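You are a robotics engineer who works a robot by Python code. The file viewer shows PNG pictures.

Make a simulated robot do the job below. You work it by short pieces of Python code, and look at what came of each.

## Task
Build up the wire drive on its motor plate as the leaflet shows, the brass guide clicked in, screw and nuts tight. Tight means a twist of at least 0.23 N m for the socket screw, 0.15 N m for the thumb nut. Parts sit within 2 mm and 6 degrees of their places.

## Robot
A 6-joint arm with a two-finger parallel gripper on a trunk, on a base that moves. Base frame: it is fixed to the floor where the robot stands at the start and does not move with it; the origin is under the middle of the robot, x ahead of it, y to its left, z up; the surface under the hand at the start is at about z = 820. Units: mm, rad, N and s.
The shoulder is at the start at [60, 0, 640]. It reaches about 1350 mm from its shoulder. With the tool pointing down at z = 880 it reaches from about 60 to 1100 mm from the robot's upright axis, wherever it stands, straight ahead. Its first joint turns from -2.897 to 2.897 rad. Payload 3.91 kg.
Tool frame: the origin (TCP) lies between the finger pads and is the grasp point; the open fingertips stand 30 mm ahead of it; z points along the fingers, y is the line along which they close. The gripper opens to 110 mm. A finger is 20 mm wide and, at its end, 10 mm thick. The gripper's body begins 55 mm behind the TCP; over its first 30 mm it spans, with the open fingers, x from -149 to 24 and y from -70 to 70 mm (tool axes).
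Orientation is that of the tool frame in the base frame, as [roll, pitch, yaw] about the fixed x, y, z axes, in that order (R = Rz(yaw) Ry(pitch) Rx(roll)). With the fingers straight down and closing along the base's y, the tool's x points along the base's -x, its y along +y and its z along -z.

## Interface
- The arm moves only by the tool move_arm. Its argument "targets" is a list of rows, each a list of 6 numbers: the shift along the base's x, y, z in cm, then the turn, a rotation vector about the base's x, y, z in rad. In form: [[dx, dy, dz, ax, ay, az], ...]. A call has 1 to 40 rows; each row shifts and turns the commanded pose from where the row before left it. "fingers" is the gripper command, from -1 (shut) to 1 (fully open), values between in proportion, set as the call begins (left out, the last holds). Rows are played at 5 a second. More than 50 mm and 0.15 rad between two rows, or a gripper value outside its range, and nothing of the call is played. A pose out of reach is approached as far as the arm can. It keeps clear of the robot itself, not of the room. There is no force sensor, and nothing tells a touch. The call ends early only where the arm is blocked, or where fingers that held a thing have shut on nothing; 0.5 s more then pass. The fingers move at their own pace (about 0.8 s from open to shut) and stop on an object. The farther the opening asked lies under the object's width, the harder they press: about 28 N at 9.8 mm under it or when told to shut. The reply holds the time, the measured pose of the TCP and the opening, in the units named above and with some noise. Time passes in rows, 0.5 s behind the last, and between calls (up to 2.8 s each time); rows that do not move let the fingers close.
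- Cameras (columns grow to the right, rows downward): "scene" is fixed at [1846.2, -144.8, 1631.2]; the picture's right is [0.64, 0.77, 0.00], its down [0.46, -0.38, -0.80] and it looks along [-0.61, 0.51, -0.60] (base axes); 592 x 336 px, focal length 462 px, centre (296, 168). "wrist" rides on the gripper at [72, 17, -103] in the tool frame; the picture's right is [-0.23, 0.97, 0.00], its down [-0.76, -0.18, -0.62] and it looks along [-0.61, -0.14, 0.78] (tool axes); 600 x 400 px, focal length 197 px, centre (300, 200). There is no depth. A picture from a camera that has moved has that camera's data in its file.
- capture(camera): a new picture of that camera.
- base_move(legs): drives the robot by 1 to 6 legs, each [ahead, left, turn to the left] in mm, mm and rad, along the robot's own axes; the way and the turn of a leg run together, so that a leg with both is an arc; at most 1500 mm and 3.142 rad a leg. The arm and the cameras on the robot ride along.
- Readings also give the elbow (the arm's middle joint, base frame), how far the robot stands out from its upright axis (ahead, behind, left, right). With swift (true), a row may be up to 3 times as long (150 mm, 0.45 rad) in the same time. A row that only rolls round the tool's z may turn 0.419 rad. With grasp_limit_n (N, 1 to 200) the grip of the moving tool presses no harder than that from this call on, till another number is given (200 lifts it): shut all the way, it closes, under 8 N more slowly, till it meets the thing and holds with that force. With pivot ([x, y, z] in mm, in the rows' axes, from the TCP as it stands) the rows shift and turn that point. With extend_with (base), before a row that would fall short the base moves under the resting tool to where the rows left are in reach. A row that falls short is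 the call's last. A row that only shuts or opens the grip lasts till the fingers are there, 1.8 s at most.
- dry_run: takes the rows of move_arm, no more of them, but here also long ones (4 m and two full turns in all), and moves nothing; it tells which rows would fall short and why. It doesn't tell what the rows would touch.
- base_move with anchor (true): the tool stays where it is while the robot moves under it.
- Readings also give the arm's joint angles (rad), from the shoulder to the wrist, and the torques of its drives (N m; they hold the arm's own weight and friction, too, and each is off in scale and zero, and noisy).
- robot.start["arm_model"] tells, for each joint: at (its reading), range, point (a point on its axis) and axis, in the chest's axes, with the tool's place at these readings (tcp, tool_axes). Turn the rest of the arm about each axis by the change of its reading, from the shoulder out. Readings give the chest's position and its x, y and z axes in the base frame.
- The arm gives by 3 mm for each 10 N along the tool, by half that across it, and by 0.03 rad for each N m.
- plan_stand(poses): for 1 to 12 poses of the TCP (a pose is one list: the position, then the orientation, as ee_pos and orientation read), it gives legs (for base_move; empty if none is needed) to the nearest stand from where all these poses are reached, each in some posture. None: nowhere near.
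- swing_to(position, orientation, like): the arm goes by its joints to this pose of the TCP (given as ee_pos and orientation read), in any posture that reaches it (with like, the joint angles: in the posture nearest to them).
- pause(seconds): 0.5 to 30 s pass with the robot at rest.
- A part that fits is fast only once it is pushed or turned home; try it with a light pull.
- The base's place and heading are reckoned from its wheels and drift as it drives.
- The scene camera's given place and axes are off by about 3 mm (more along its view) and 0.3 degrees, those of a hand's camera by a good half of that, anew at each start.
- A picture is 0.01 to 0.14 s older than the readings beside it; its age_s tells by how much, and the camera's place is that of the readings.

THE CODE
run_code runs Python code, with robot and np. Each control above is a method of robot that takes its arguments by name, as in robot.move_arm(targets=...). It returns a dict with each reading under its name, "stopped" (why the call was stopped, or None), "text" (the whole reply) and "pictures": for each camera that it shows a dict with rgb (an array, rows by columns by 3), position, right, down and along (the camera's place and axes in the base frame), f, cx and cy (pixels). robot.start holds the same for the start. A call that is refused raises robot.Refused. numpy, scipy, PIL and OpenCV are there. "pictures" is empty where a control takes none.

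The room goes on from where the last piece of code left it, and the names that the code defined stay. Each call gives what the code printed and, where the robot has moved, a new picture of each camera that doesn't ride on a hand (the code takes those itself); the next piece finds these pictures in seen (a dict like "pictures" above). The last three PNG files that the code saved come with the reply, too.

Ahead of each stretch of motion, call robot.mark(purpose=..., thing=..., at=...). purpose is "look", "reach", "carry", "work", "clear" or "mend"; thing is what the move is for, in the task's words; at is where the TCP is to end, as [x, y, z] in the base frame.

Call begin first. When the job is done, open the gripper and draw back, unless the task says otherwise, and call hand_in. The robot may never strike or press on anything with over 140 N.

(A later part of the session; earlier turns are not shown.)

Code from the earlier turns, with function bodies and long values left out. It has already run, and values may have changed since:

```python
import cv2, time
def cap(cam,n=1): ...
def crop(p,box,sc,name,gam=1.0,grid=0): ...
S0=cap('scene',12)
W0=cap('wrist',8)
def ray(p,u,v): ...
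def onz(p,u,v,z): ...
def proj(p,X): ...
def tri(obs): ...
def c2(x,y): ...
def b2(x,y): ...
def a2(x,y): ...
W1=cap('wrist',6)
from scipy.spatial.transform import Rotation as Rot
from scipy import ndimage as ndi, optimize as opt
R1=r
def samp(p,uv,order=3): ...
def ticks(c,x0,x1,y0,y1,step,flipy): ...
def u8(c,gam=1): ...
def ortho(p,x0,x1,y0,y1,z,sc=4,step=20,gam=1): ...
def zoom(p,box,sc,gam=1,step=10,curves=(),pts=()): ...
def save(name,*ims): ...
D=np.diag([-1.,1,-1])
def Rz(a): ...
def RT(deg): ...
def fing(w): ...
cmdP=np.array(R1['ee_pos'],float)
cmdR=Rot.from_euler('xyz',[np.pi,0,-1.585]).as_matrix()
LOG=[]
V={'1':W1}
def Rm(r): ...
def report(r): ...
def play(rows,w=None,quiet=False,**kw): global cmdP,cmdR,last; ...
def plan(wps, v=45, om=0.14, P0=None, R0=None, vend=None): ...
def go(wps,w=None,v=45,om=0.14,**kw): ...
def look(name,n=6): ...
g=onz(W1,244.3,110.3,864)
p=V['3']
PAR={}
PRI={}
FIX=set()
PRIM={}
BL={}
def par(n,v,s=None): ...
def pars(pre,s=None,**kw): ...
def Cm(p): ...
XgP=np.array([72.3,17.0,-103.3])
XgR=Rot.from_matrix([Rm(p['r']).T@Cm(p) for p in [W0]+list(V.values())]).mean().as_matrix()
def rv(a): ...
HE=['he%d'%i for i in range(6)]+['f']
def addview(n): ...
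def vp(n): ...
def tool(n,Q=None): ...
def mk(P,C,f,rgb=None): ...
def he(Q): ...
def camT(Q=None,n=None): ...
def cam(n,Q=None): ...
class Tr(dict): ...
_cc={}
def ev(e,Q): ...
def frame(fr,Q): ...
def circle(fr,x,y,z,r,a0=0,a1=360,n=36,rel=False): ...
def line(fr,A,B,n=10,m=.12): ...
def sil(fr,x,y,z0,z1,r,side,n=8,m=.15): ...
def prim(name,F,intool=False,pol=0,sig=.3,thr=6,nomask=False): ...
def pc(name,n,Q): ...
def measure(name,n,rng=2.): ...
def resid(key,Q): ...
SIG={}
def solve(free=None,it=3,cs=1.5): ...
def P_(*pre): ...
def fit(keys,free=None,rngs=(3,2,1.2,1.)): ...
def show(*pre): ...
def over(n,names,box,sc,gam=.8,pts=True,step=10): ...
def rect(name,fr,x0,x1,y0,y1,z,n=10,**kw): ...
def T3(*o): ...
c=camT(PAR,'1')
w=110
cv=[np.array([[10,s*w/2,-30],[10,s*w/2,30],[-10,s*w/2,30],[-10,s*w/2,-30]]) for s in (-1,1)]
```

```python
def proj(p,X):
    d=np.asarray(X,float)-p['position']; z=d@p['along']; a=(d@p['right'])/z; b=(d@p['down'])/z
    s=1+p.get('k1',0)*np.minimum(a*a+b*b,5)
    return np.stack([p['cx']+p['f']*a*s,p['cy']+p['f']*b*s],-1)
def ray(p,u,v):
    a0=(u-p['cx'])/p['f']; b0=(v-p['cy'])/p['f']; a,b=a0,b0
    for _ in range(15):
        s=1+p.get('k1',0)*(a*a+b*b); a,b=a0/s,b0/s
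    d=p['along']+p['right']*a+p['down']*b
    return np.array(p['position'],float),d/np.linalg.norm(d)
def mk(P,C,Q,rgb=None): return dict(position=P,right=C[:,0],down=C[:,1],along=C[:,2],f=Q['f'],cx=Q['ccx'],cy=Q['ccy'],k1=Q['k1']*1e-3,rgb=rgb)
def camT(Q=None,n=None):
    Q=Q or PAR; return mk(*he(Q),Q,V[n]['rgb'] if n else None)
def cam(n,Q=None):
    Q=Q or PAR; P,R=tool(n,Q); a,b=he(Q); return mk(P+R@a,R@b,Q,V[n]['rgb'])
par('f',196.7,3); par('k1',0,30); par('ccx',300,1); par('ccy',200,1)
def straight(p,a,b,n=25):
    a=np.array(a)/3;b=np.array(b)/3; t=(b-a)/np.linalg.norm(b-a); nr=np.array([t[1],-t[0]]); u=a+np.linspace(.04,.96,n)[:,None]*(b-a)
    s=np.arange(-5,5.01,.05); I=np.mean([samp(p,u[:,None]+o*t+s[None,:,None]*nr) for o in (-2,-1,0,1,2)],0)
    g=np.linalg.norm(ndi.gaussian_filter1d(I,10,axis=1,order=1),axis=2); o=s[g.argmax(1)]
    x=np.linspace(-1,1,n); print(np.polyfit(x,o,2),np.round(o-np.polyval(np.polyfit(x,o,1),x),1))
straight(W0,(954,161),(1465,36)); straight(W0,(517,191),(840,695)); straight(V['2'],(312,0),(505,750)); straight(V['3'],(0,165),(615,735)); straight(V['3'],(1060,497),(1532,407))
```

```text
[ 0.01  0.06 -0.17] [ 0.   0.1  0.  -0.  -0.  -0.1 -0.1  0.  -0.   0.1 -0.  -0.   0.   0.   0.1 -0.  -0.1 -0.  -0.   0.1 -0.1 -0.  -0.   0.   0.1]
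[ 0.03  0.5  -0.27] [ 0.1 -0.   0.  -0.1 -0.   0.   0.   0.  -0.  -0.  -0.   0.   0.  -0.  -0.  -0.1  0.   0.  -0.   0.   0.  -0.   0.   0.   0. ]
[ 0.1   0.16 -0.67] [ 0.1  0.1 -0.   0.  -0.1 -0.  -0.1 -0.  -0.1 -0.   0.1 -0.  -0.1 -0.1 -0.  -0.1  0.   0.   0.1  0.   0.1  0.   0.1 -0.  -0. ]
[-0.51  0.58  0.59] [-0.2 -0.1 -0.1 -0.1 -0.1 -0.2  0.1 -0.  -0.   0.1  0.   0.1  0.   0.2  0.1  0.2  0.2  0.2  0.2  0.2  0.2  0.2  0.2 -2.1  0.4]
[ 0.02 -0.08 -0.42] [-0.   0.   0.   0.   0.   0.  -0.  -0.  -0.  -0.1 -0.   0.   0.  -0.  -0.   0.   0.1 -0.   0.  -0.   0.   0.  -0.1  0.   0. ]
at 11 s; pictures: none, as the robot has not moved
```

```python
FIX|={'k1','ccx','ccy'}
def point(name,X,obs,intool=False,sig=.5,fr=None):
    def F(Q,c,dt=0):
        O,R=frame(fr,Q); x=O+R@np.array([ev(e,Q) for e in X],float); return np.array([x,x])
    prim(name,F,intool,sig=sig)
    for n,u,v in obs:
        Q=Tr(PAR); F(Q,pc(name,n,Q))
        BL[(name,n)]=dict(e=np.array([[u,v],[u,v]]),nr=np.eye(2),ok=np.array([True,True]),used=sorted(Q.used),w=np.ones(2)/sig)
def newpt(name,*obs,sig=.5):
    X,_=tri([(cam(n),u,v) for n,u,v in obs]); pars(name,100,x=X[0],y=X[1],z=X[2]); point(name,[name+k for k in 'xyz'],obs,sig=sig)
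newpt('p_g1',('1',297.6,128.8),('2',1076/3,297/3),('3',1067/3,48/3))
newpt('p_g2',('1',267,145.4),('2',1031/3,457/3),('3',1145.5/3,330.5/3))
newpt('p_ah',('1',863/3,577/3),('2',1246/3,527/3),('3',1655/3,168/3))
newpt('p_ah1',('1',1073/3,541/3),('2',1586/3,167/3))
newpt('p_rd',('1',310.5,150.2),('2',1195/3,309/3))
newpt('p_sw',('1',280.1,100.1),('2',312,95.3),('3',288.6,69.8))
newpt('p_tc',('1',649/3,269/3),('2',779/3,461/3),('3',283,179.5))
newpt('p_tc2',('1',783/3,596/3),('2',1167/3,612/3),('3',1532/3,407/3))
newpt('p_gd',('1',244.3,110.3),('2',874/3,436/3),('3',304.7,150))
pars('fg',w=(10,.5),z=(30,.5),o=(0,.5))
point('p_f1',['fgw','-55-fgo','fgz'],[('1',227.8,170.7)],True); point('p_f2',['-fgw','-55-fgo','fgz'],[('1',238.4,190.7)],True)
point('p_f3',['fgw','55+fgo','fgz'],[('1',378.2,138)],True); point('p_f4',['-fgw','55+fgo','fgz'],[('1',378.2,163.2)],True)
point('p_f5',['fgw','-17.9-fgo','fgz'],[('3',273.5,160.9)],True); point('p_f6',['-fgw','-17.9-fgo','fgz'],[('3',281.5,183)],True); point('p_f7',['fgw','17.9+fgo','fgz'],[('3',323.6,149.6)],True)
solve(it=4,cs=20); solve(it=4,cs=3); show('he','f','v','p_')
for k in BL: print(k,resid(k,PAR),end=' ')
```

```text
he0=-0.31(0.74)  he3=1.52(2.36)  he1=-1.03(0.46)  he4=1.28(2.74)  he2=0.97(1.12)  he5=2.08(2.51)  f=198.95(1.40)  v1_0=-0.04(0.41)  v1_3=-0.05(1.25)  v1_1=-0.01(0.42)  v1_4=0.08(1.22)  v1_2=-0.03(0.44)  v1_5=0.02(1.22)  v2_0=0.10(0.35)  v2_3=-0.27(1.23)  v2_1=-0.18(0.37)  v2_4=-0.14(1.25)  v2_2=-0.03(0.42)  v2_5=-0.83(1.19)  v3_0=-0.06(0.37)  v3_3=0.19(1.27)  v3_1=0.19(0.40)  v3_4=0.09(1.29)  v3_2=0.06(0.43)  v3_5=0.75(1.20)  p_g1x=805.50(0.56)  p_g1y=367.92(1.27)  p_g1z=854.46(4.59)  p_g2x=867.35(2.93)  p_g2y=382.08(2.90)  p_g2z=859.33(8.57)  p_ahx=860.37(1.89)  p_ahy=492.49(5.14)  p_ahz=862.45(5.62)  p_ah1x=712.48(2.34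)  p_ah1y=491.65(6.62)  p_ah1z=871.00(7.83)  p_rdx=792.68(1.35)  p_rdy=417.48(12.14)  p_rdz=844.46(24.84)  p_swx=822.53(0.62)  p_swy=317.16(0.49)  p_swz=849.11(3.43)  p_tcx=923.12(1.69)  p_tcy=278.69(0.74)  p_tcz=835.31(3.16)  p_tc2x=937.41(4.05)  p_tc2y=518.82(5.82)  p_tc2z=827.76(6.63)  p_gdx=881.83(1.41)  p_gdy=314.40(0.50)  p_gdz=864.39(3.27)  fgw=9.87(0.16)  fgz=29.94(0.49)  fgo=0.65(0.24)
('p_g1', '1') [ 0.14 -0.05] ('p_g1', '2') [0.21 0.04] ('p_g1', '3') [-0.07  0.08] ('p_g2', '1') [ 0.19 -0.11] ('p_g2', '2') [-0.03 -0.23] ('p_g2', '3') [0.13 0.19] ('p_ah', '1') [-0.16  0.05] ('p_ah', '2') [-0.08  0.11] ('p_ah', '3') [-0.02 -0.11] ('p_ah1', '1') [ 0.05 -0.07] ('p_ah1', '2') [0.01 0.04] ('p_rd', '1') [-0.02 -0.05] ('p_rd', '2') [0.03 0.01] ('p_sw', '1') [0.06 0.12] ('p_sw', '2') [-0.07 -0.1 ] ('p_sw', '3') [0.02 0.05] ('p_tc', '1') [-0.02  0.17] ('p_tc', '2') [-0.16 -0.07] ('p_tc', '3') [ 0.01 -0.04] ('p_tc2', '1') [-0.09 -0.09] ('p_tc2', '2') [-0.85  0.36] ('p_tc2', '3') [ 0.18 -0.37] ('p_gd', '1') [-0.1  -0.09] ('p_gd', '2') [ 0.18 -0.06] ('p_gd', '3') [-0.02  0.06] ('p_f1', '1') [-0.35  0.01] ('p_f2', '1') [-0.12  0.45] ('p_f3', '1') [-0.18  0.04] ('p_f4', '1') [-0.4   0.16] ('p_f5', '3') [ 0.47 -0.29] ('p_f6', '3') [ 0.14 -0.48] ('p_f7', '3') [0.41 0.16]
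at 11 s; pictures: none, as the robot has not moved
```

```python
V['0']=W0; addview('0')
for i,(v,s) in enumerate([(27,30),(-2,30),(0,1.5),(0,3),(0,3),(-5,30)]): par('v0_%d'%i,v,s)
def addobs(name,*obs): point(name,[name+k for k in 'xyz'],obs)
addobs('p_g1',('0',310+453/7,5+1043/7)); addobs('p_g2',('0',310+509/7,5+1221/7)); addobs('p_ah',('0',310+917/7,5+1136/7)); addobs('p_ah1',('0',310+1085/7,5+532/7)); addobs('p_rd',('0',310+631/7,5+950/7)); addobs('p_tc',('0',310+173/7,5+1381/7))
newpt('p_tc3',('0',310+53/7,5+343/7),('1',1200/3,132/3))
newpt('p_b1',('0',310+328/7,5+480/7),('1',1129.5/3,274/3))
newpt('p_b2',('0',310+404/7,5+798/7),('1',1000/3,336/3),('2',1154/3,69/3))
newpt('p_wh',('0',310+680/7,5+383/7),('1',379.4,134.9))
solve(it=4,cs=50); solve(it=4,cs=3); show('he','f','v0','p_')
def PT(n): return np.array([PAR[n+k] for k in 'xyz'])
a,b,c=PT('p_tc3'),PT('p_tc'),PT('p_tc2')
pars('tr',x=a[0],y=a[1],z=a[2],a=np.degrees(np.arctan2(b[1]-a[1],b[0]-a[0])),L=np.linalg.norm(b-a),W=np.linalg.norm(c-b)); show('tr')
print([onz(cam('0'),u/3,v/3,820) for u,v in [(517,191),(840,695),(860,2)]])
save('a.png',ortho(cam('0'),610,950,270,540,PAR['p_g1z'],2.5),ortho(cam('1'),610,950,270,540,PAR['p_g1z'],2.5))
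save('b.png',ortho(cam('2'),770,930,280,440,PAR['p_g1z'],5,10),ortho(cam('3'),770,930,280,440,PAR['p_g1z'],5,10))
```

```text
he0=-0.43(0.73)  he3=1.54(2.30)  he1=-1.06(0.46)  he4=0.93(2.47)  he2=1.18(1.05)  he5=2.03(2.50)  f=198.56(1.28)  p_g1x=805.48(0.55)  p_g1y=367.73(0.93)  p_g1z=855.09(3.15)  p_g2x=868.68(1.59)  p_g2y=383.43(1.52)  p_g2z=855.30(4.29)  p_ahx=860.09(1.18)  p_ahy=491.73(2.70)  p_ahz=863.29(2.99)  p_ah1x=710.62(1.16)  p_ah1y=497.00(2.42)  p_ah1z=864.61(2.95)  p_rdx=792.50(0.78)  p_rdy=415.50(1.84)  p_rdz=848.66(3.72)  p_swx=822.51(0.61)  p_swy=317.14(0.49)  p_swz=849.02(3.29)  p_tcx=923.19(1.60)  p_tcy=278.59(0.70)  p_tcz=835.34(2.93)  p_tc2x=937.58(3.83)  p_tc2y=519.24(5.50)  p_tc2z=827.52(6.31)  p_gdx=881.92(1.37)  p_gdy=314.38(0.49)  p_gdz=864.18(3.17)  fgw=9.87(0.16)  fgz=29.93(0.49)  fgo=0.65(0.24)  v0_0=30.52(2.42)  v0_3=0.46(2.81)  v0_1=0.87(1.33)  v0_4=0.17(2.91)  v0_2=-0.14(1.21)  v0_5=-2.78(4.25)  p_tc3x=628.69(2.07)  p_tc3y=289.98(0.99)  p_tc3z=833.81(4.86)  p_b1x=666.30(1.59)  p_b1y=343.69(1.29)  p_b1z=844.86(4.42)  p_b2x=739.28(0.86)  p_b2y=357.75(1.13)  p_b2z=846.10(3.74)  p_whx=664.60(1.57)  p_why=414.58(1.97)  p_whz=853.96(4.08)
trx=628.69(0.00)  try=289.98(0.00)  trz=833.81(0.00)  tra=-2.21(0.00)  trL=294.72(0.00)  trW=241.21(0.00)
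[array([587.2 ,  59.63, 820.  ]), array([1008.64,  112.53,  820.  ]), array([560.46, 259.41, 820.  ])]
at 11 s; pictures: a.png, b.png
```

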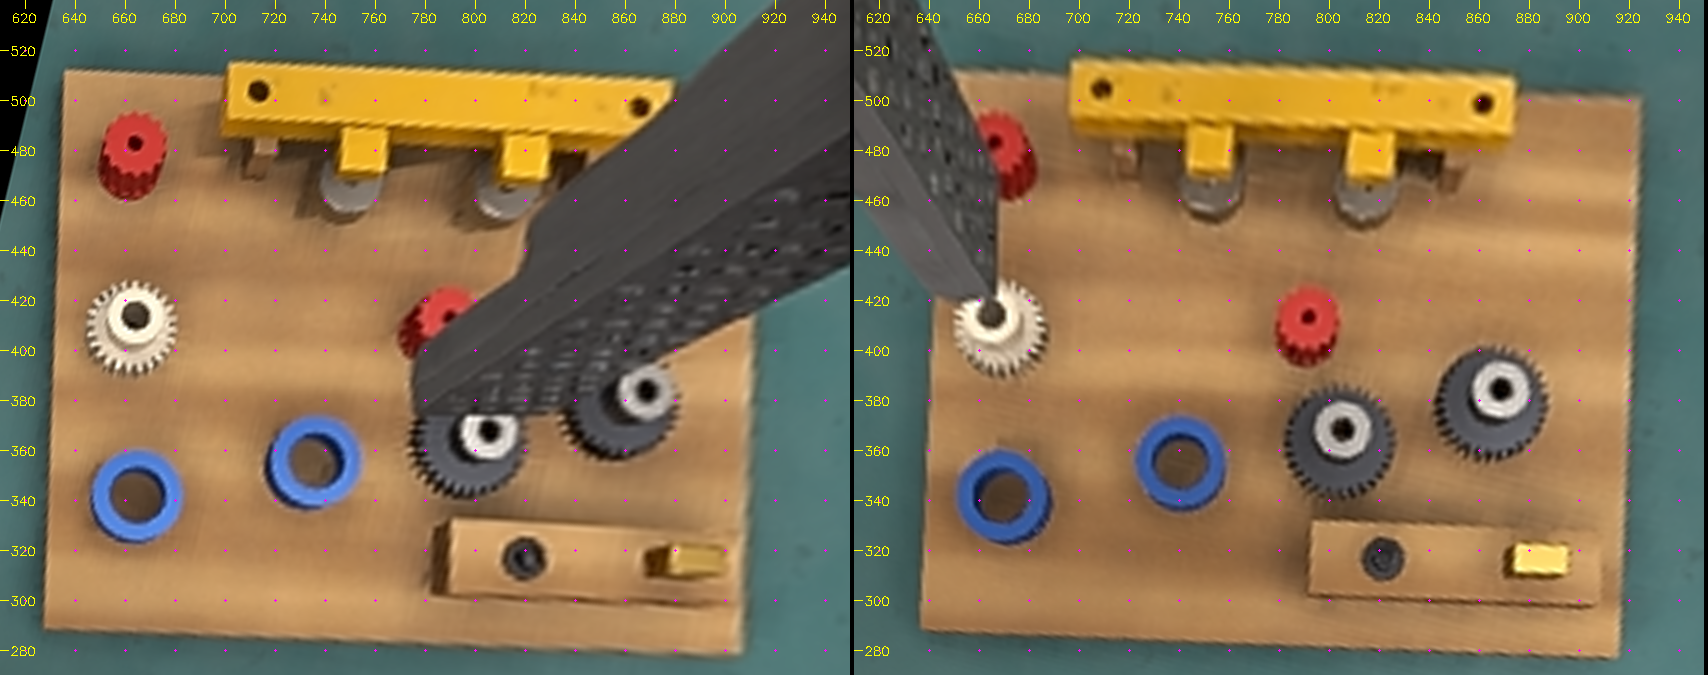

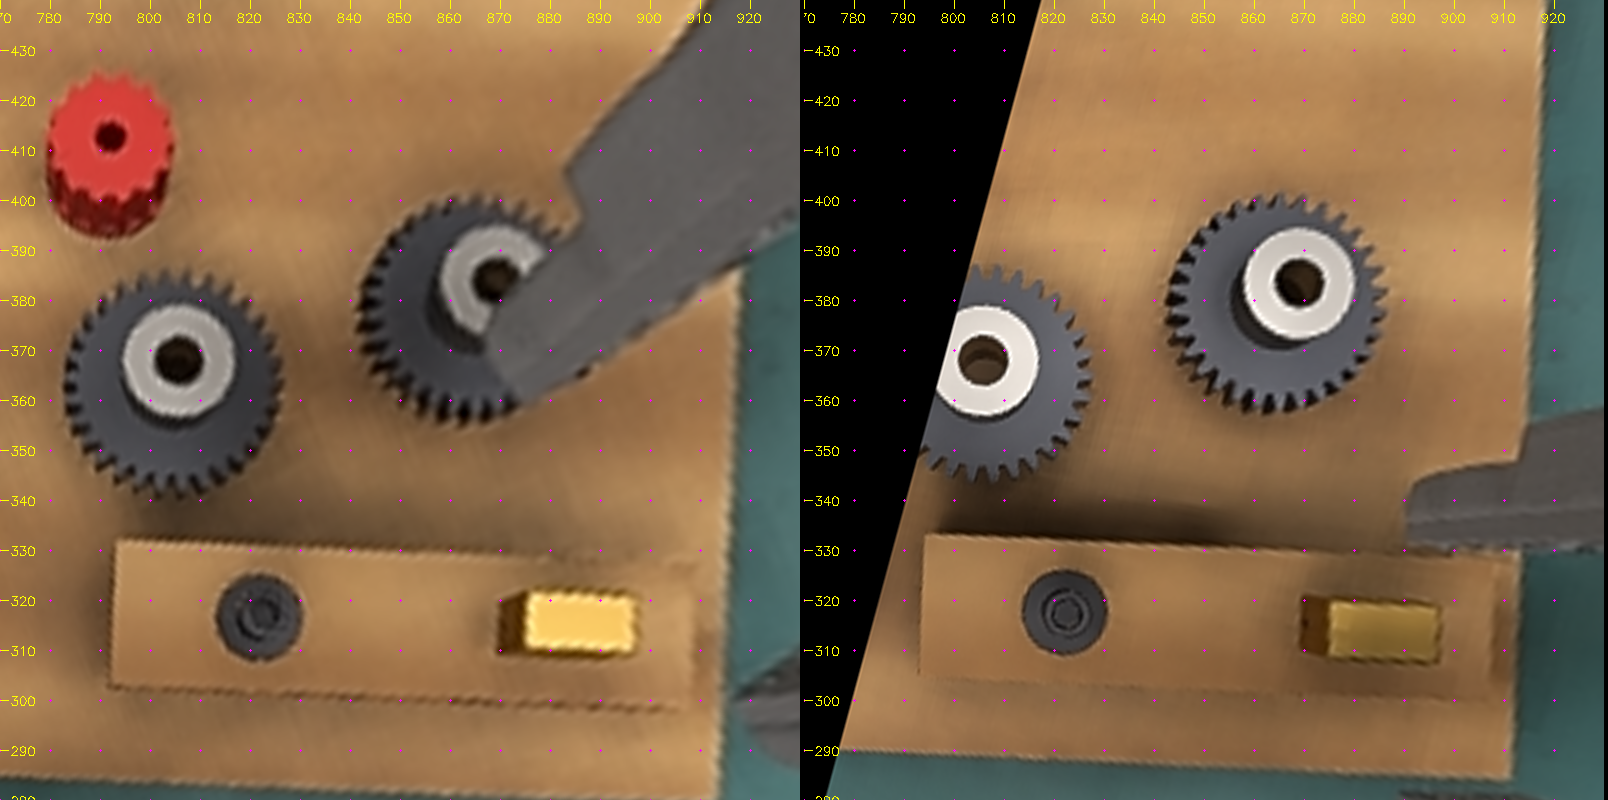

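```python
for k in ['trx','try','trz','tra','trL','trW']: PAR.pop(k); PRI.pop(k)
pars('T_',x=628.7,y=290,z=833.5,a=-2.2,L=296,W=236.5); TF=('T_x','T_y','T_z','T_a')
rect('T_',TF,0,'T_L',0,'T_W',0,n=40,thr=12)
pars('B_',x=587.2,y=59.6,z=(820,1.5),a=7.2); BF=('B_x','B_y','B_z','B_a')
prim('B_S',line(BF,(0,0,0),(900,0,0),50,.02),thr=8); prim('B_W',line(BF,(0,0,0),(0,600,0),30,.03),thr=8)
pars('G_',z=855,r=11.2,h=5); pars('G1',x=805.5,y=367.8); pars('G2',x=868.7,y=383.4)
for g in('G1','G2'):
    prim(g+'o',circle(None,g+'x',g+'y','G_z','G_r'),thr=20); prim(g+'i',circle(None,g+'x',g+'y','G_z','G_h'),thr=20)
pars('R_',z=845.5,r=18.5,h=12); pars('R1',x=666.3,y=343.7); pars('R2',x=739.3,y=357.7)
pars('S_',x=822.5,y=317.1,z=849,r=(9,.3)); prim('S_w',circle(None,'S_x','S_y','S_z','S_r'),thr=15)
pars('A_',x=785.3,y=494.4,z=864,a=-2.1,d=75,h=4.2,L=86,W=11); AF=('A_x','A_y','A_z','A_a')
prim('A_h1',circle(AF,'-A_d',0,0,'A_h'),thr=20); prim('A_h2',circle(AF,'A_d',0,0,'A_h'),thr=20)
prim('A_N',line(AF,('A_L','A_W',0),('-A_L','A_W',0),20,.05),thr=15)
pars('U_',x=881.9,y=314.4,z=864,a=-2.2,L=11,W=6,H=15); UF=('U_x','U_y','U_z','U_a')
rect('U_',UF,'-U_L','U_L','-U_W','U_W',0,n=8,thr=5)
prim('U_b',line(UF,('-U_L','-U_W','-U_H'),('-U_L','U_W','-U_H'),8))
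keys=[(k,n) for k in P_('T_','B_','G1','G2','S_','A_') for n in '0123']
t=time.time(); fit(keys); print(time.time()-t)
show('he','f','T_','B_','G','S_','A_','p_gd','v')
for k in keys:
    if k in BL: r_=resid(k,PAR); print(k,len(r_),'%.2f %.2f'%(r_.mean(),r_.std()),end='; ')
nm=P_('T_','B_','G1','G2','S_','A_','U_')
save('a.png',over('3',nm,(200,0,600,200),4.5))
```

```text
1.4082083702087402
he0=-0.86(0.43)  he3=1.32(1.11)  he1=-1.29(0.29)  he4=1.21(1.12)  he2=1.29(0.75)  he5=1.18(2.39)  f=197.21(0.31)  v1_0=-0.07(0.36)  v1_3=-0.16(1.12)  v1_1=0.23(0.37)  v1_4=0.25(1.04)  v1_2=-0.09(0.39)  v1_5=-1.60(0.87)  v2_0=0.14(0.30)  v2_3=-0.17(0.87)  v2_1=-0.36(0.29)  v2_4=-0.63(0.96)  v2_2=-0.41(0.27)  v2_5=-1.11(0.86)  v3_0=-0.06(0.32)  v3_3=0.57(0.95)  v3_1=0.12(0.34)  v3_4=0.41(1.08)  v3_2=0.58(0.35)  v3_5=2.80(0.88)  p_gdx=882.57(1.21)  p_gdy=314.15(0.47)  p_gdz=862.88(2.77)  fgw=9.86(0.16)  fgz=29.72(0.48)  fgo=0.76(0.23)  v0_0=28.98(0.78)  v0_3=-2.20(1.45)  v0_1=0.95(0.70)  v0_4=-0.05(1.52)  v0_2=0.89(0.49)  v0_5=-7.23(1.03)  T_x=626.56(0.73)  T_y=290.08(0.67)  T_z=831.41(0.99)  T_a=-2.40(0.14)  T_L=299.58(0.95)  T_W=242.71(0.81)  B_x=584.48(1.05)  B_y=55.41(1.16)  B_z=818.27(1.00)  B_a=7.28(0.15)  G_z=853.50(1.09)  G_r=11.15(0.05)  G_h=5.06(0.04)  G1x=805.53(0.42)  G1y=368.22(0.43)  G2x=869.58(0.52)  G2y=384.20(0.46)  S_x=822.49(0.40)  S_y=316.84(0.35)  S_z=848.95(1.05)  S_r=9.01(0.05)  A_x=784.85(0.63)  A_y=494.97(0.80)  A_z=864.39(1.03)  A_a=-2.38(0.16)  A_d=74.97(0.27)  A_h=4.32(0.04)  A_L=85.62(19.86)  A_W=11.09(0.09)
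('T_S', '0') 40 -0.01 0.16; ('T_S', '1') 40 0.00 0.15; ('T_S', '2') 24 0.00 0.16; ('T_S', '3') 20 0.00 0.12; ('T_E', '0') 23 0.03 0.16; ('T_E', '1') 40 -0.00 0.07; ('T_E', '2') 20 -0.03 0.10; ('T_E', '3') 32 0.01 0.11; ('T_N', '0') 20 0.05 0.22; ('T_N', '1') 22 0.00 0.34; ('T_N', '2') 7 0.06 0.52; ('T_N', '3') 2 -0.68 0.45; ('T_W', '0') 40 -0.01 0.11; ('T_W', '1') 23 0.02 0.16; ('B_S', '0') 22 0.00 0.04; ('B_S', '1') 6 -0.01 0.10; ('B_S', '2') 22 0.01 0.11; ('B_S', '3') 14 -0.02 0.11; ('B_W', '0') 10 -0.03 0.21; ('B_W', '1') 14 0.00 0.18; ('G1o', '0') 16 0.10 0.10; ('G1o', '1') 36 0.02 0.08; ('G1o', '2') 36 0.02 0.10; ('G1o', '3') 25 -0.02 0.11; ('G1i', '0') 14 -0.19 0.16; ('G1i', '1') 36 -0.17 0.10; ('G1i', '2') 36 -0.09 0.08; ('G1i', '3') 36 0.11 0.09; ('G2o', '0') 17 -0.05 0.16; ('G2o', '1') 36 0.06 0.10; ('G2o', '2') 16 0.02 0.12; ('G2o', '3') 36 -0.01 0.12; ('G2i', '0') 19 -0.18 0.07; ('G2i', '1') 36 -0.23 0.09; ('G2i', '2') 12 -0.10 0.03; ('G2i', '3') 36 -0.08 0.10; ('S_w', '0') 36 -0.00 0.11; ('S_w', '1') 36 -0.06 0.11; ('S_w', '2') 36 0.04 0.10; ('S_w', '3') 36 -0.00 0.12; ('A_h1', '0') 36 -0.16 0.08; ('A_h1', '1') 36 -0.23 0.10; ('A_h1', '2') 36 -0.01 0.10; ('A_h2', '1') 36 -0.22 0.08; ('A_h2', '2') 36 -0.11 0.10; ('A_h2', '3') 36 0.08 0.10; ('A_N', '0') 19 -0.06 0.09; ('A_N', '1') 20 0.08 0.12; ('A_N', '2') 20 0.03 0.04; ('A_N', '3') 4 -0.06 0.06;
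at 11 s; pictures: a.png
```

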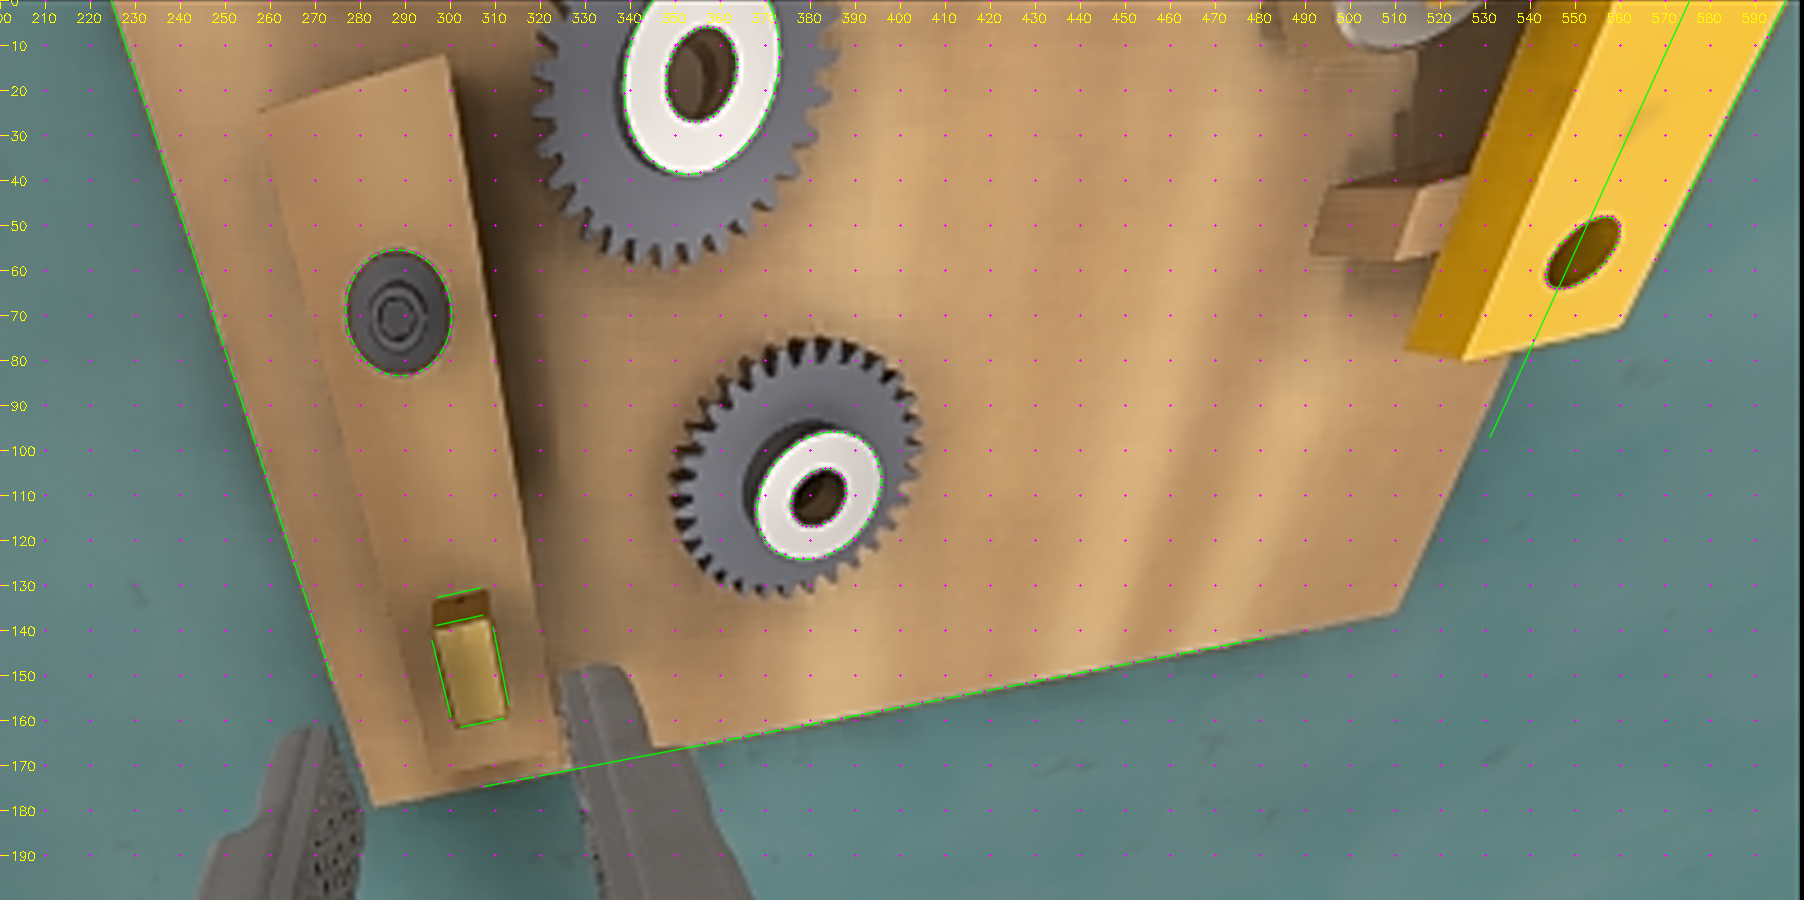

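```python
PAR['f']=196.7; FIX.add('f'); PRI['fgo']=(0.5,1.); PRI['B_z']=(820,3)
for k in list(BL):
    if k[0].startswith('p_') and not k[0].startswith(('p_f','p_gd','p_wh','p_rd')): BL.pop(k)
for k in list(PAR):
    if k.startswith('p_') and not k.startswith(('p_gd','p_wh','p_rd')): FIX.add(k)
PRI['T_L']=(300,.5); PRI['A_d']=(75,.15)
for n in '0123': BL.pop(('T_N',n),None)
solve(); fit([(k,n) for k in P_('U_') for n in '23'],rngs=(1.2,1))
show('he','f','T_','B_','G','S_','A_','p_gd','U_')
def off(n):
    P,R=tool(n); return P-V[n]['cmdP'], Rot.from_matrix(R@V[n]['cmdR'].T).as_rotvec()*1e3
for n in '123': print(n,*off(n))
def report(r):
    e=Rot.from_matrix(Rm(r)@cmdR.T).as_rotvec()
    print('t',r['clock'],'cmd',cmdP,'err',np.array(r['ee_pos'])-cmdP,'mrad',e*1e3,'open',r['opening'],'q7',r['joint angles'][6],'tq',r['joint torques'],r['stopped'] or '')
    ex=[l for l in r['text'].split('\n') if l.split(':')[0] not in ('clock','ee_pos','orientation','opening','joint angles','joint torques','elbow','robot x, y, heading','stands out','chest position','chest axes') and not l.startswith('joints allow')]
    if ex: print('   !!',ex)
tgt=np.array([PAR['U_x'],PAR['U_y'],PAR['U_z']-11+30]); o=off('3')[0]
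go([(tgt-o,RT(-2.4))],v=16)
look('4'); addview('4')
fit([(k,'4') for k in P_('T_S','T_E','B_S','G1','G2','S_')],free=vp('4'))
fit([(k,'4') for k in P_('T_S','T_E','B_S','G1','G2','S_','U_')],rngs=(1.2,1))
show('he','U_'); print(off('4'),tool('4')[0])
save('a.png',over('4',P_('T_S','T_E','B_S','G1','G2','S_','U_'),(220,20,450,230),5,step=0))
```

```text
he0=-1.15(0.40)  he3=0.72(1.16)  he1=-1.51(0.29)  he4=2.11(1.13)  he2=1.54(0.78)  he5=0.52(2.39)  f=196.70(0.31)  p_gdx=882.50(1.20)  p_gdy=314.00(0.47)  p_gdz=862.57(2.77)  fgw=9.86(0.16)  fgz=29.84(0.48)  fgo=0.87(0.26)  T_x=626.09(0.50)  T_y=289.71(0.67)  T_z=831.18(0.90)  T_a=-2.35(0.15)  T_L=299.96(0.39)  T_W=235.32(19.98)  B_x=584.02(0.81)  B_y=54.60(1.07)  B_z=817.93(1.08)  B_a=7.33(0.15)  G_z=853.24(0.98)  G_r=11.16(0.04)  G_h=5.06(0.03)  G1x=805.34(0.44)  G1y=368.09(0.39)  G2x=869.42(0.50)  G2y=384.14(0.39)  S_x=822.33(0.41)  S_y=316.65(0.35)  S_z=848.68(0.96)  S_r=9.02(0.04)  A_x=784.55(0.65)  A_y=495.11(0.53)  A_z=864.08(0.95)  A_a=-2.39(0.16)  A_d=75.08(0.11)  A_h=4.32(0.04)  A_L=88.22(19.55)  A_W=11.14(0.09)  U_x=882.40(0.56)  U_y=314.11(0.34)  U_z=863.90(1.19)  U_a=-2.81(0.67)  U_L=10.70(0.11)  U_W=5.26(0.07)  U_H=16.27(0.49)
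1 [-0.75  0.19  0.19] [-1.09  0.76 -1.1 ]
2 [ 0.74 -0.93  1.4 ] [-2.1  -0.43 -1.66]
3 [-0.05 -1.36  2.04] [0.2  1.31 4.57]
t 12.0 cmd [882.45 315.47 880.86] err [-0.45 -0.77  1.14] mrad [0.45 0.98 0.3 ] open 35.8 q7 1.861 tq [1.52, -28.25, 1.54, -20.54, 0.02, -0.11, -0.45] 
4 cam in cmd tool [  72.26   15.42 -105.54] [-475.93 -601.42 1722.69] | in read tool [  71.94   16.27 -104.32] [-476.46 -602.57 1722.67]
he0=-1.32(0.38)  he3=0.29(1.01)  he1=-1.62(0.27)  he4=2.07(1.04)  he2=1.81(0.76)  he5=0.18(2.37)  U_x=882.90(0.46)  U_y=314.47(0.29)  U_z=862.30(0.95)  U_a=-2.13(0.49)  U_L=10.80(0.08)  U_W=5.27(0.06)  U_H=15.97(0.29)
(array([-0.04, -1.66,  1.56]), array([0.39, 1.84, 0.49])) [882.41 313.81 882.42]
at 12 s; pictures: scene, a.png
```

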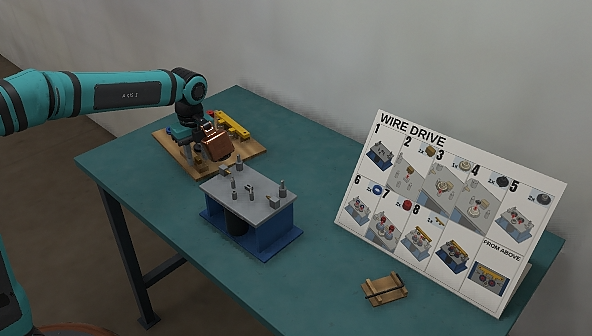

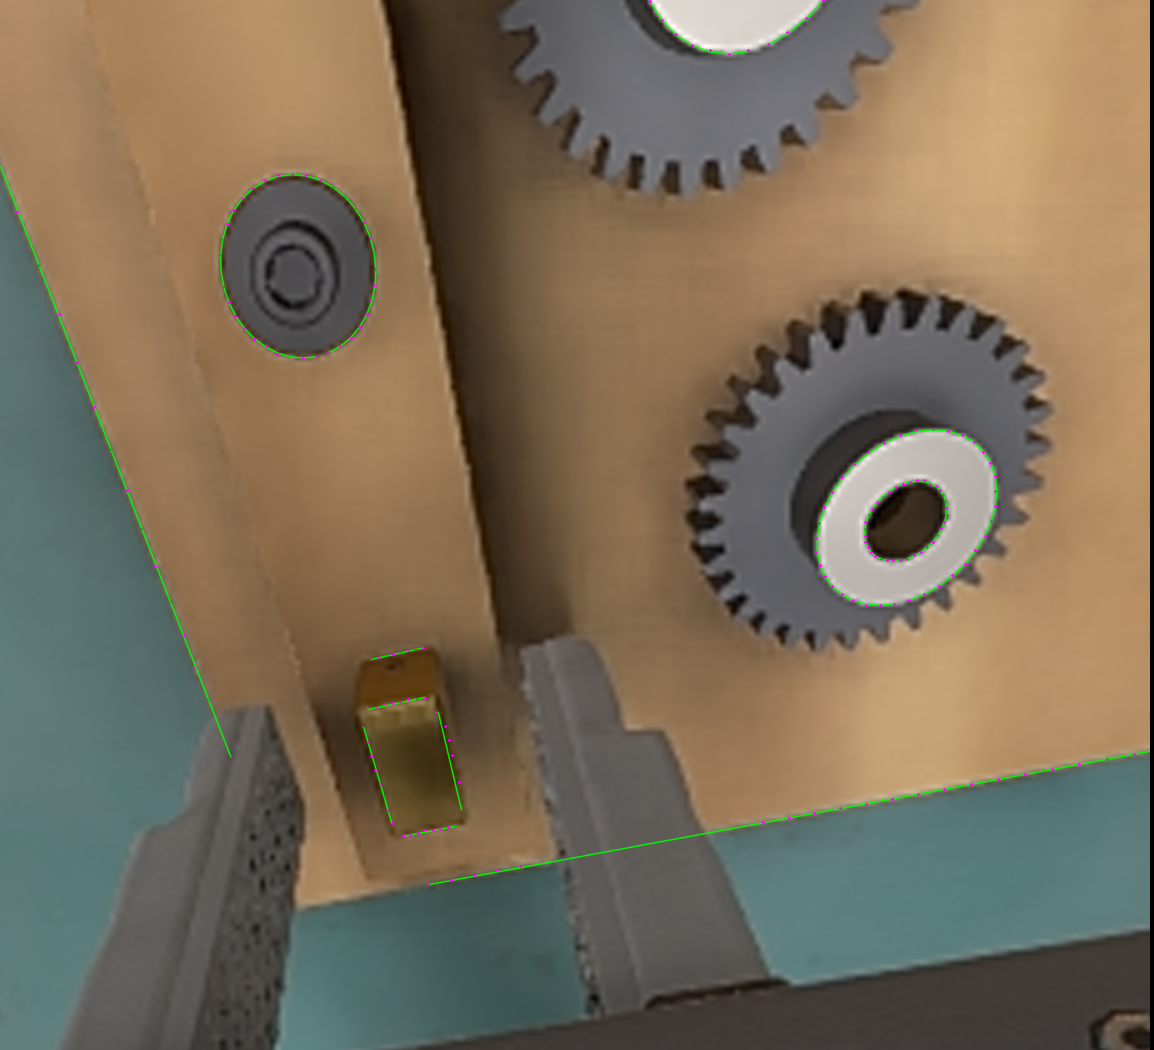

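```python
play([[.5,.7,-1,0,0,0],[0]*6,[0]*6],w=0)
look('5'); addview('5')
fit([(k,'5') for k in P_('T_S','T_E','B_S','G1','G2','S_')],free=vp('5')); print(off('5'),tool('5')[0])
def W_(fr,x): O,R=frame(fr,PAR); return O+R@np.array(x,float)
L3=[(W_(TF,(0,0,0)),c2(74,402)),(W_(TF,(300,0,0)),c2(620,958)),(W_(AF,(-75,0,0)),c2(900,153)),(W_(AF,(75,0,0)),c2(1200,390)),([PAR['G1x'],PAR['G1y'],PAR['G_z']],c2(665,508)),([PAR['G2x'],PAR['G2y'],PAR['G_z']],c2(860,597)),(PT('p_wh'),c2(548,222))]
def scam(x):
    Rb=Rz(PAR['v0_5']*1e-3); P=Rb@(S0['position']-V['0']['P0'])+tool('0')[0]+x[:3]; C=rv(x[3:]*1e-3)@Rb@Cm(S0)
    return dict(position=P,right=C[:,0],down=C[:,1],along=C[:,2],f=S0['f'],cx=296.,cy=168.,rgb=S0['rgb'])
x=opt.least_squares(lambda x:np.r_[np.ravel([(proj(scam(x),X)-u)/.3 for X,u in L3]),x[:3]/4,x[3:]/5],np.zeros(6)); print(x.x,x.fun); SC=scam(x.x)
F1={}
for n,a,b in [('c1',b2(100,452),(495,68)),('c4',b2(575,197),(1188,770)),('c3',b2(1180,555),(548,1040)),('shaft',b2(486,512),(157,502)),('socket',b2(645,447),(490,699)),('stud1',b2(468,352),(362,590)),('stud2',b2(668,487),(126,718)),('post1',b2(532,110),(817,828)),('post2',b2(1015,393),(280,1062))]:
    X,e=tri([(SC,*a),(cam('1'),b[0]/8,75+b[1]/8)]); F1[n]=X; print(n,X,e)
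save('a.png',zoom(cam('5'),(260,130,360,230),9,.8))
```

```text
t 12.7 cmd [882.95 316.17 879.86] err [ 1.65 -1.07  2.14] mrad [-1.55  1.07  0.3 ] open 11.0 q7 1.859 tq [2.43, -26.26, 1.66, -19.74, 0.02, -0.06, -0.43] 
5 cam in cmd tool [  72.25   15.12 -104.14] [-478.6  -604.53 1722.8 ] | in read tool [  74.04   15.98 -101.95] [-480.54 -604.02 1723.53]
(array([ 0.15, -1.38,  1.71]), array([-0.6 ,  0.68,  0.45])) [883.1  314.78 881.57]
[-1.62 -1.4  -0.93 -6.09 -1.41 -1.82] [-0.18 -0.68 -1.8  -0.74 -0.47 -0.09 -0.5  -0.4   1.58  0.74  1.07  0.35  0.28  0.92 -0.4  -0.35 -0.23 -1.22 -0.28 -0.36]
c1 [1067.25  218.46  928.34] [array([ 0.29, -0.12]), array([-0.31, -0.68])]
c4 [1054.27  352.19  925.34] [array([ 0.02, -0.02]), array([-0.01, -0.05])]
c3 [1245.53  375.57  928.16] [array([ 0.26, -0.27]), array([-0.1 , -0.47])]
shaft [1161.1   257.55  949.95] [array([ 0.12, -0.07]), array([-0.11, -0.24])]
socket [1155.61  301.41  940.74] [array([ 0.17, -0.13]), array([-0.11, -0.33])]
stud1 [1127.    277.06  961.68] [array([ 0.04, -0.03]), array([-0.03, -0.08])]
stud2 [1190.69  284.46  961.61] [array([ 0.41, -0.3 ]), array([-0.33, -0.82])]
post1 [1077.21  329.18  973.75] [array([ 0.12, -0.1 ]), array([-0.07, -0.26])]
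post2 [1225.2   347.78  973.89] [array([ 0.11, -0.11]), array([-0.05, -0.22])]
at 13 s; pictures: scene, a.png
```

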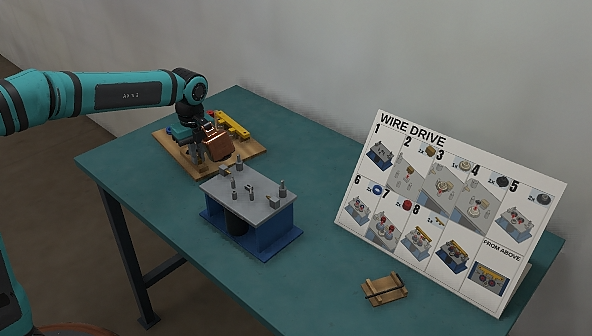

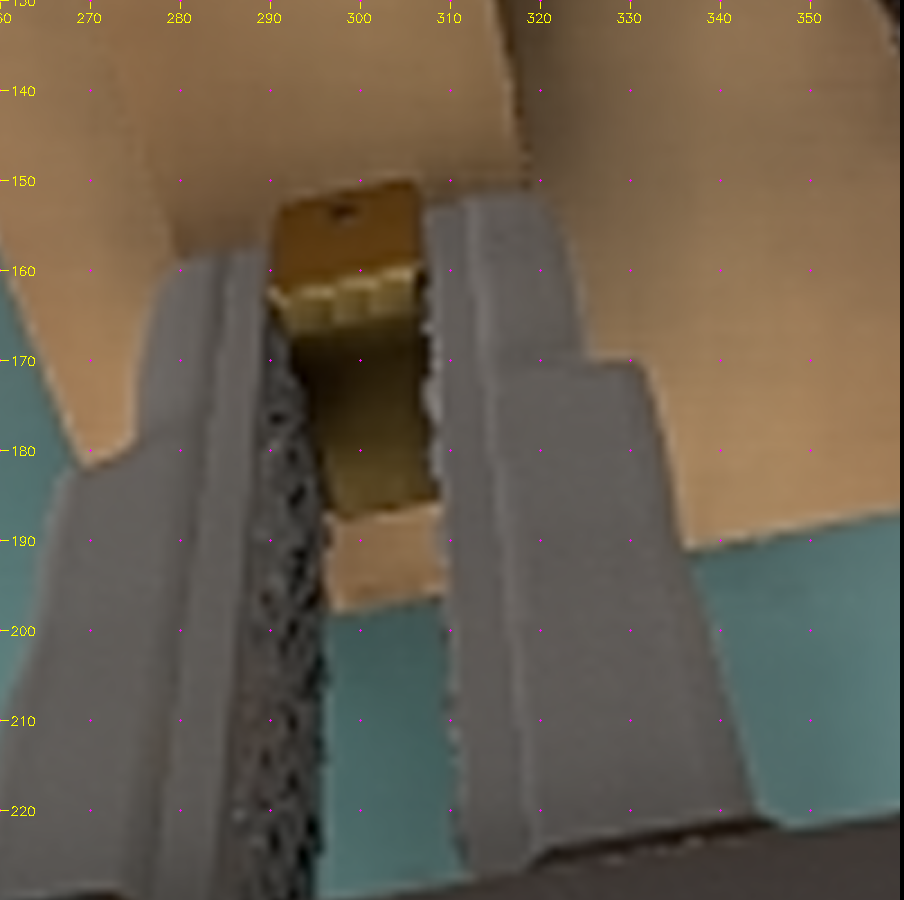

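```python
robot.mark(purpose='carry',thing='brass guide',at=[1155.6,301.4,975])
a=plan([(cmdP+[0,0,18],None)],v=12)
b=plan([([930,312,1000],RT(0)),([1020,305,1040],RT(4)),([1155.6,302.6,1028],RT(7.2))],P0=cmdP+[0,0,18])
play(np.vstack([a,b]))
look('6'); addview('6')
save('a.png',zoom(cam('6'),(120,0,480,250),5,step=0))
save('b.png',ortho(cam('6'),1040,1280,200,390,928,6))
```

```text
t 16.5 cmd [1155.6  302.6 1028. ] err [0.5 0.1 0.6] mrad [-1.58 -0.2  -3.07] open 11.0 q7 1.236 tq [0.4, -26.17, 0.8, -21.93, 0.11, -0.38, -0.43] 
6 cam in cmd tool [  74.06   16.11 -105.9 ] [-477.04 -604.77 1724.6 ] | in read tool [  74.62   15.68 -105.33] [-478.87 -602.42 1722.29]
at 16 s; pictures: scene, a.png, b.png
```

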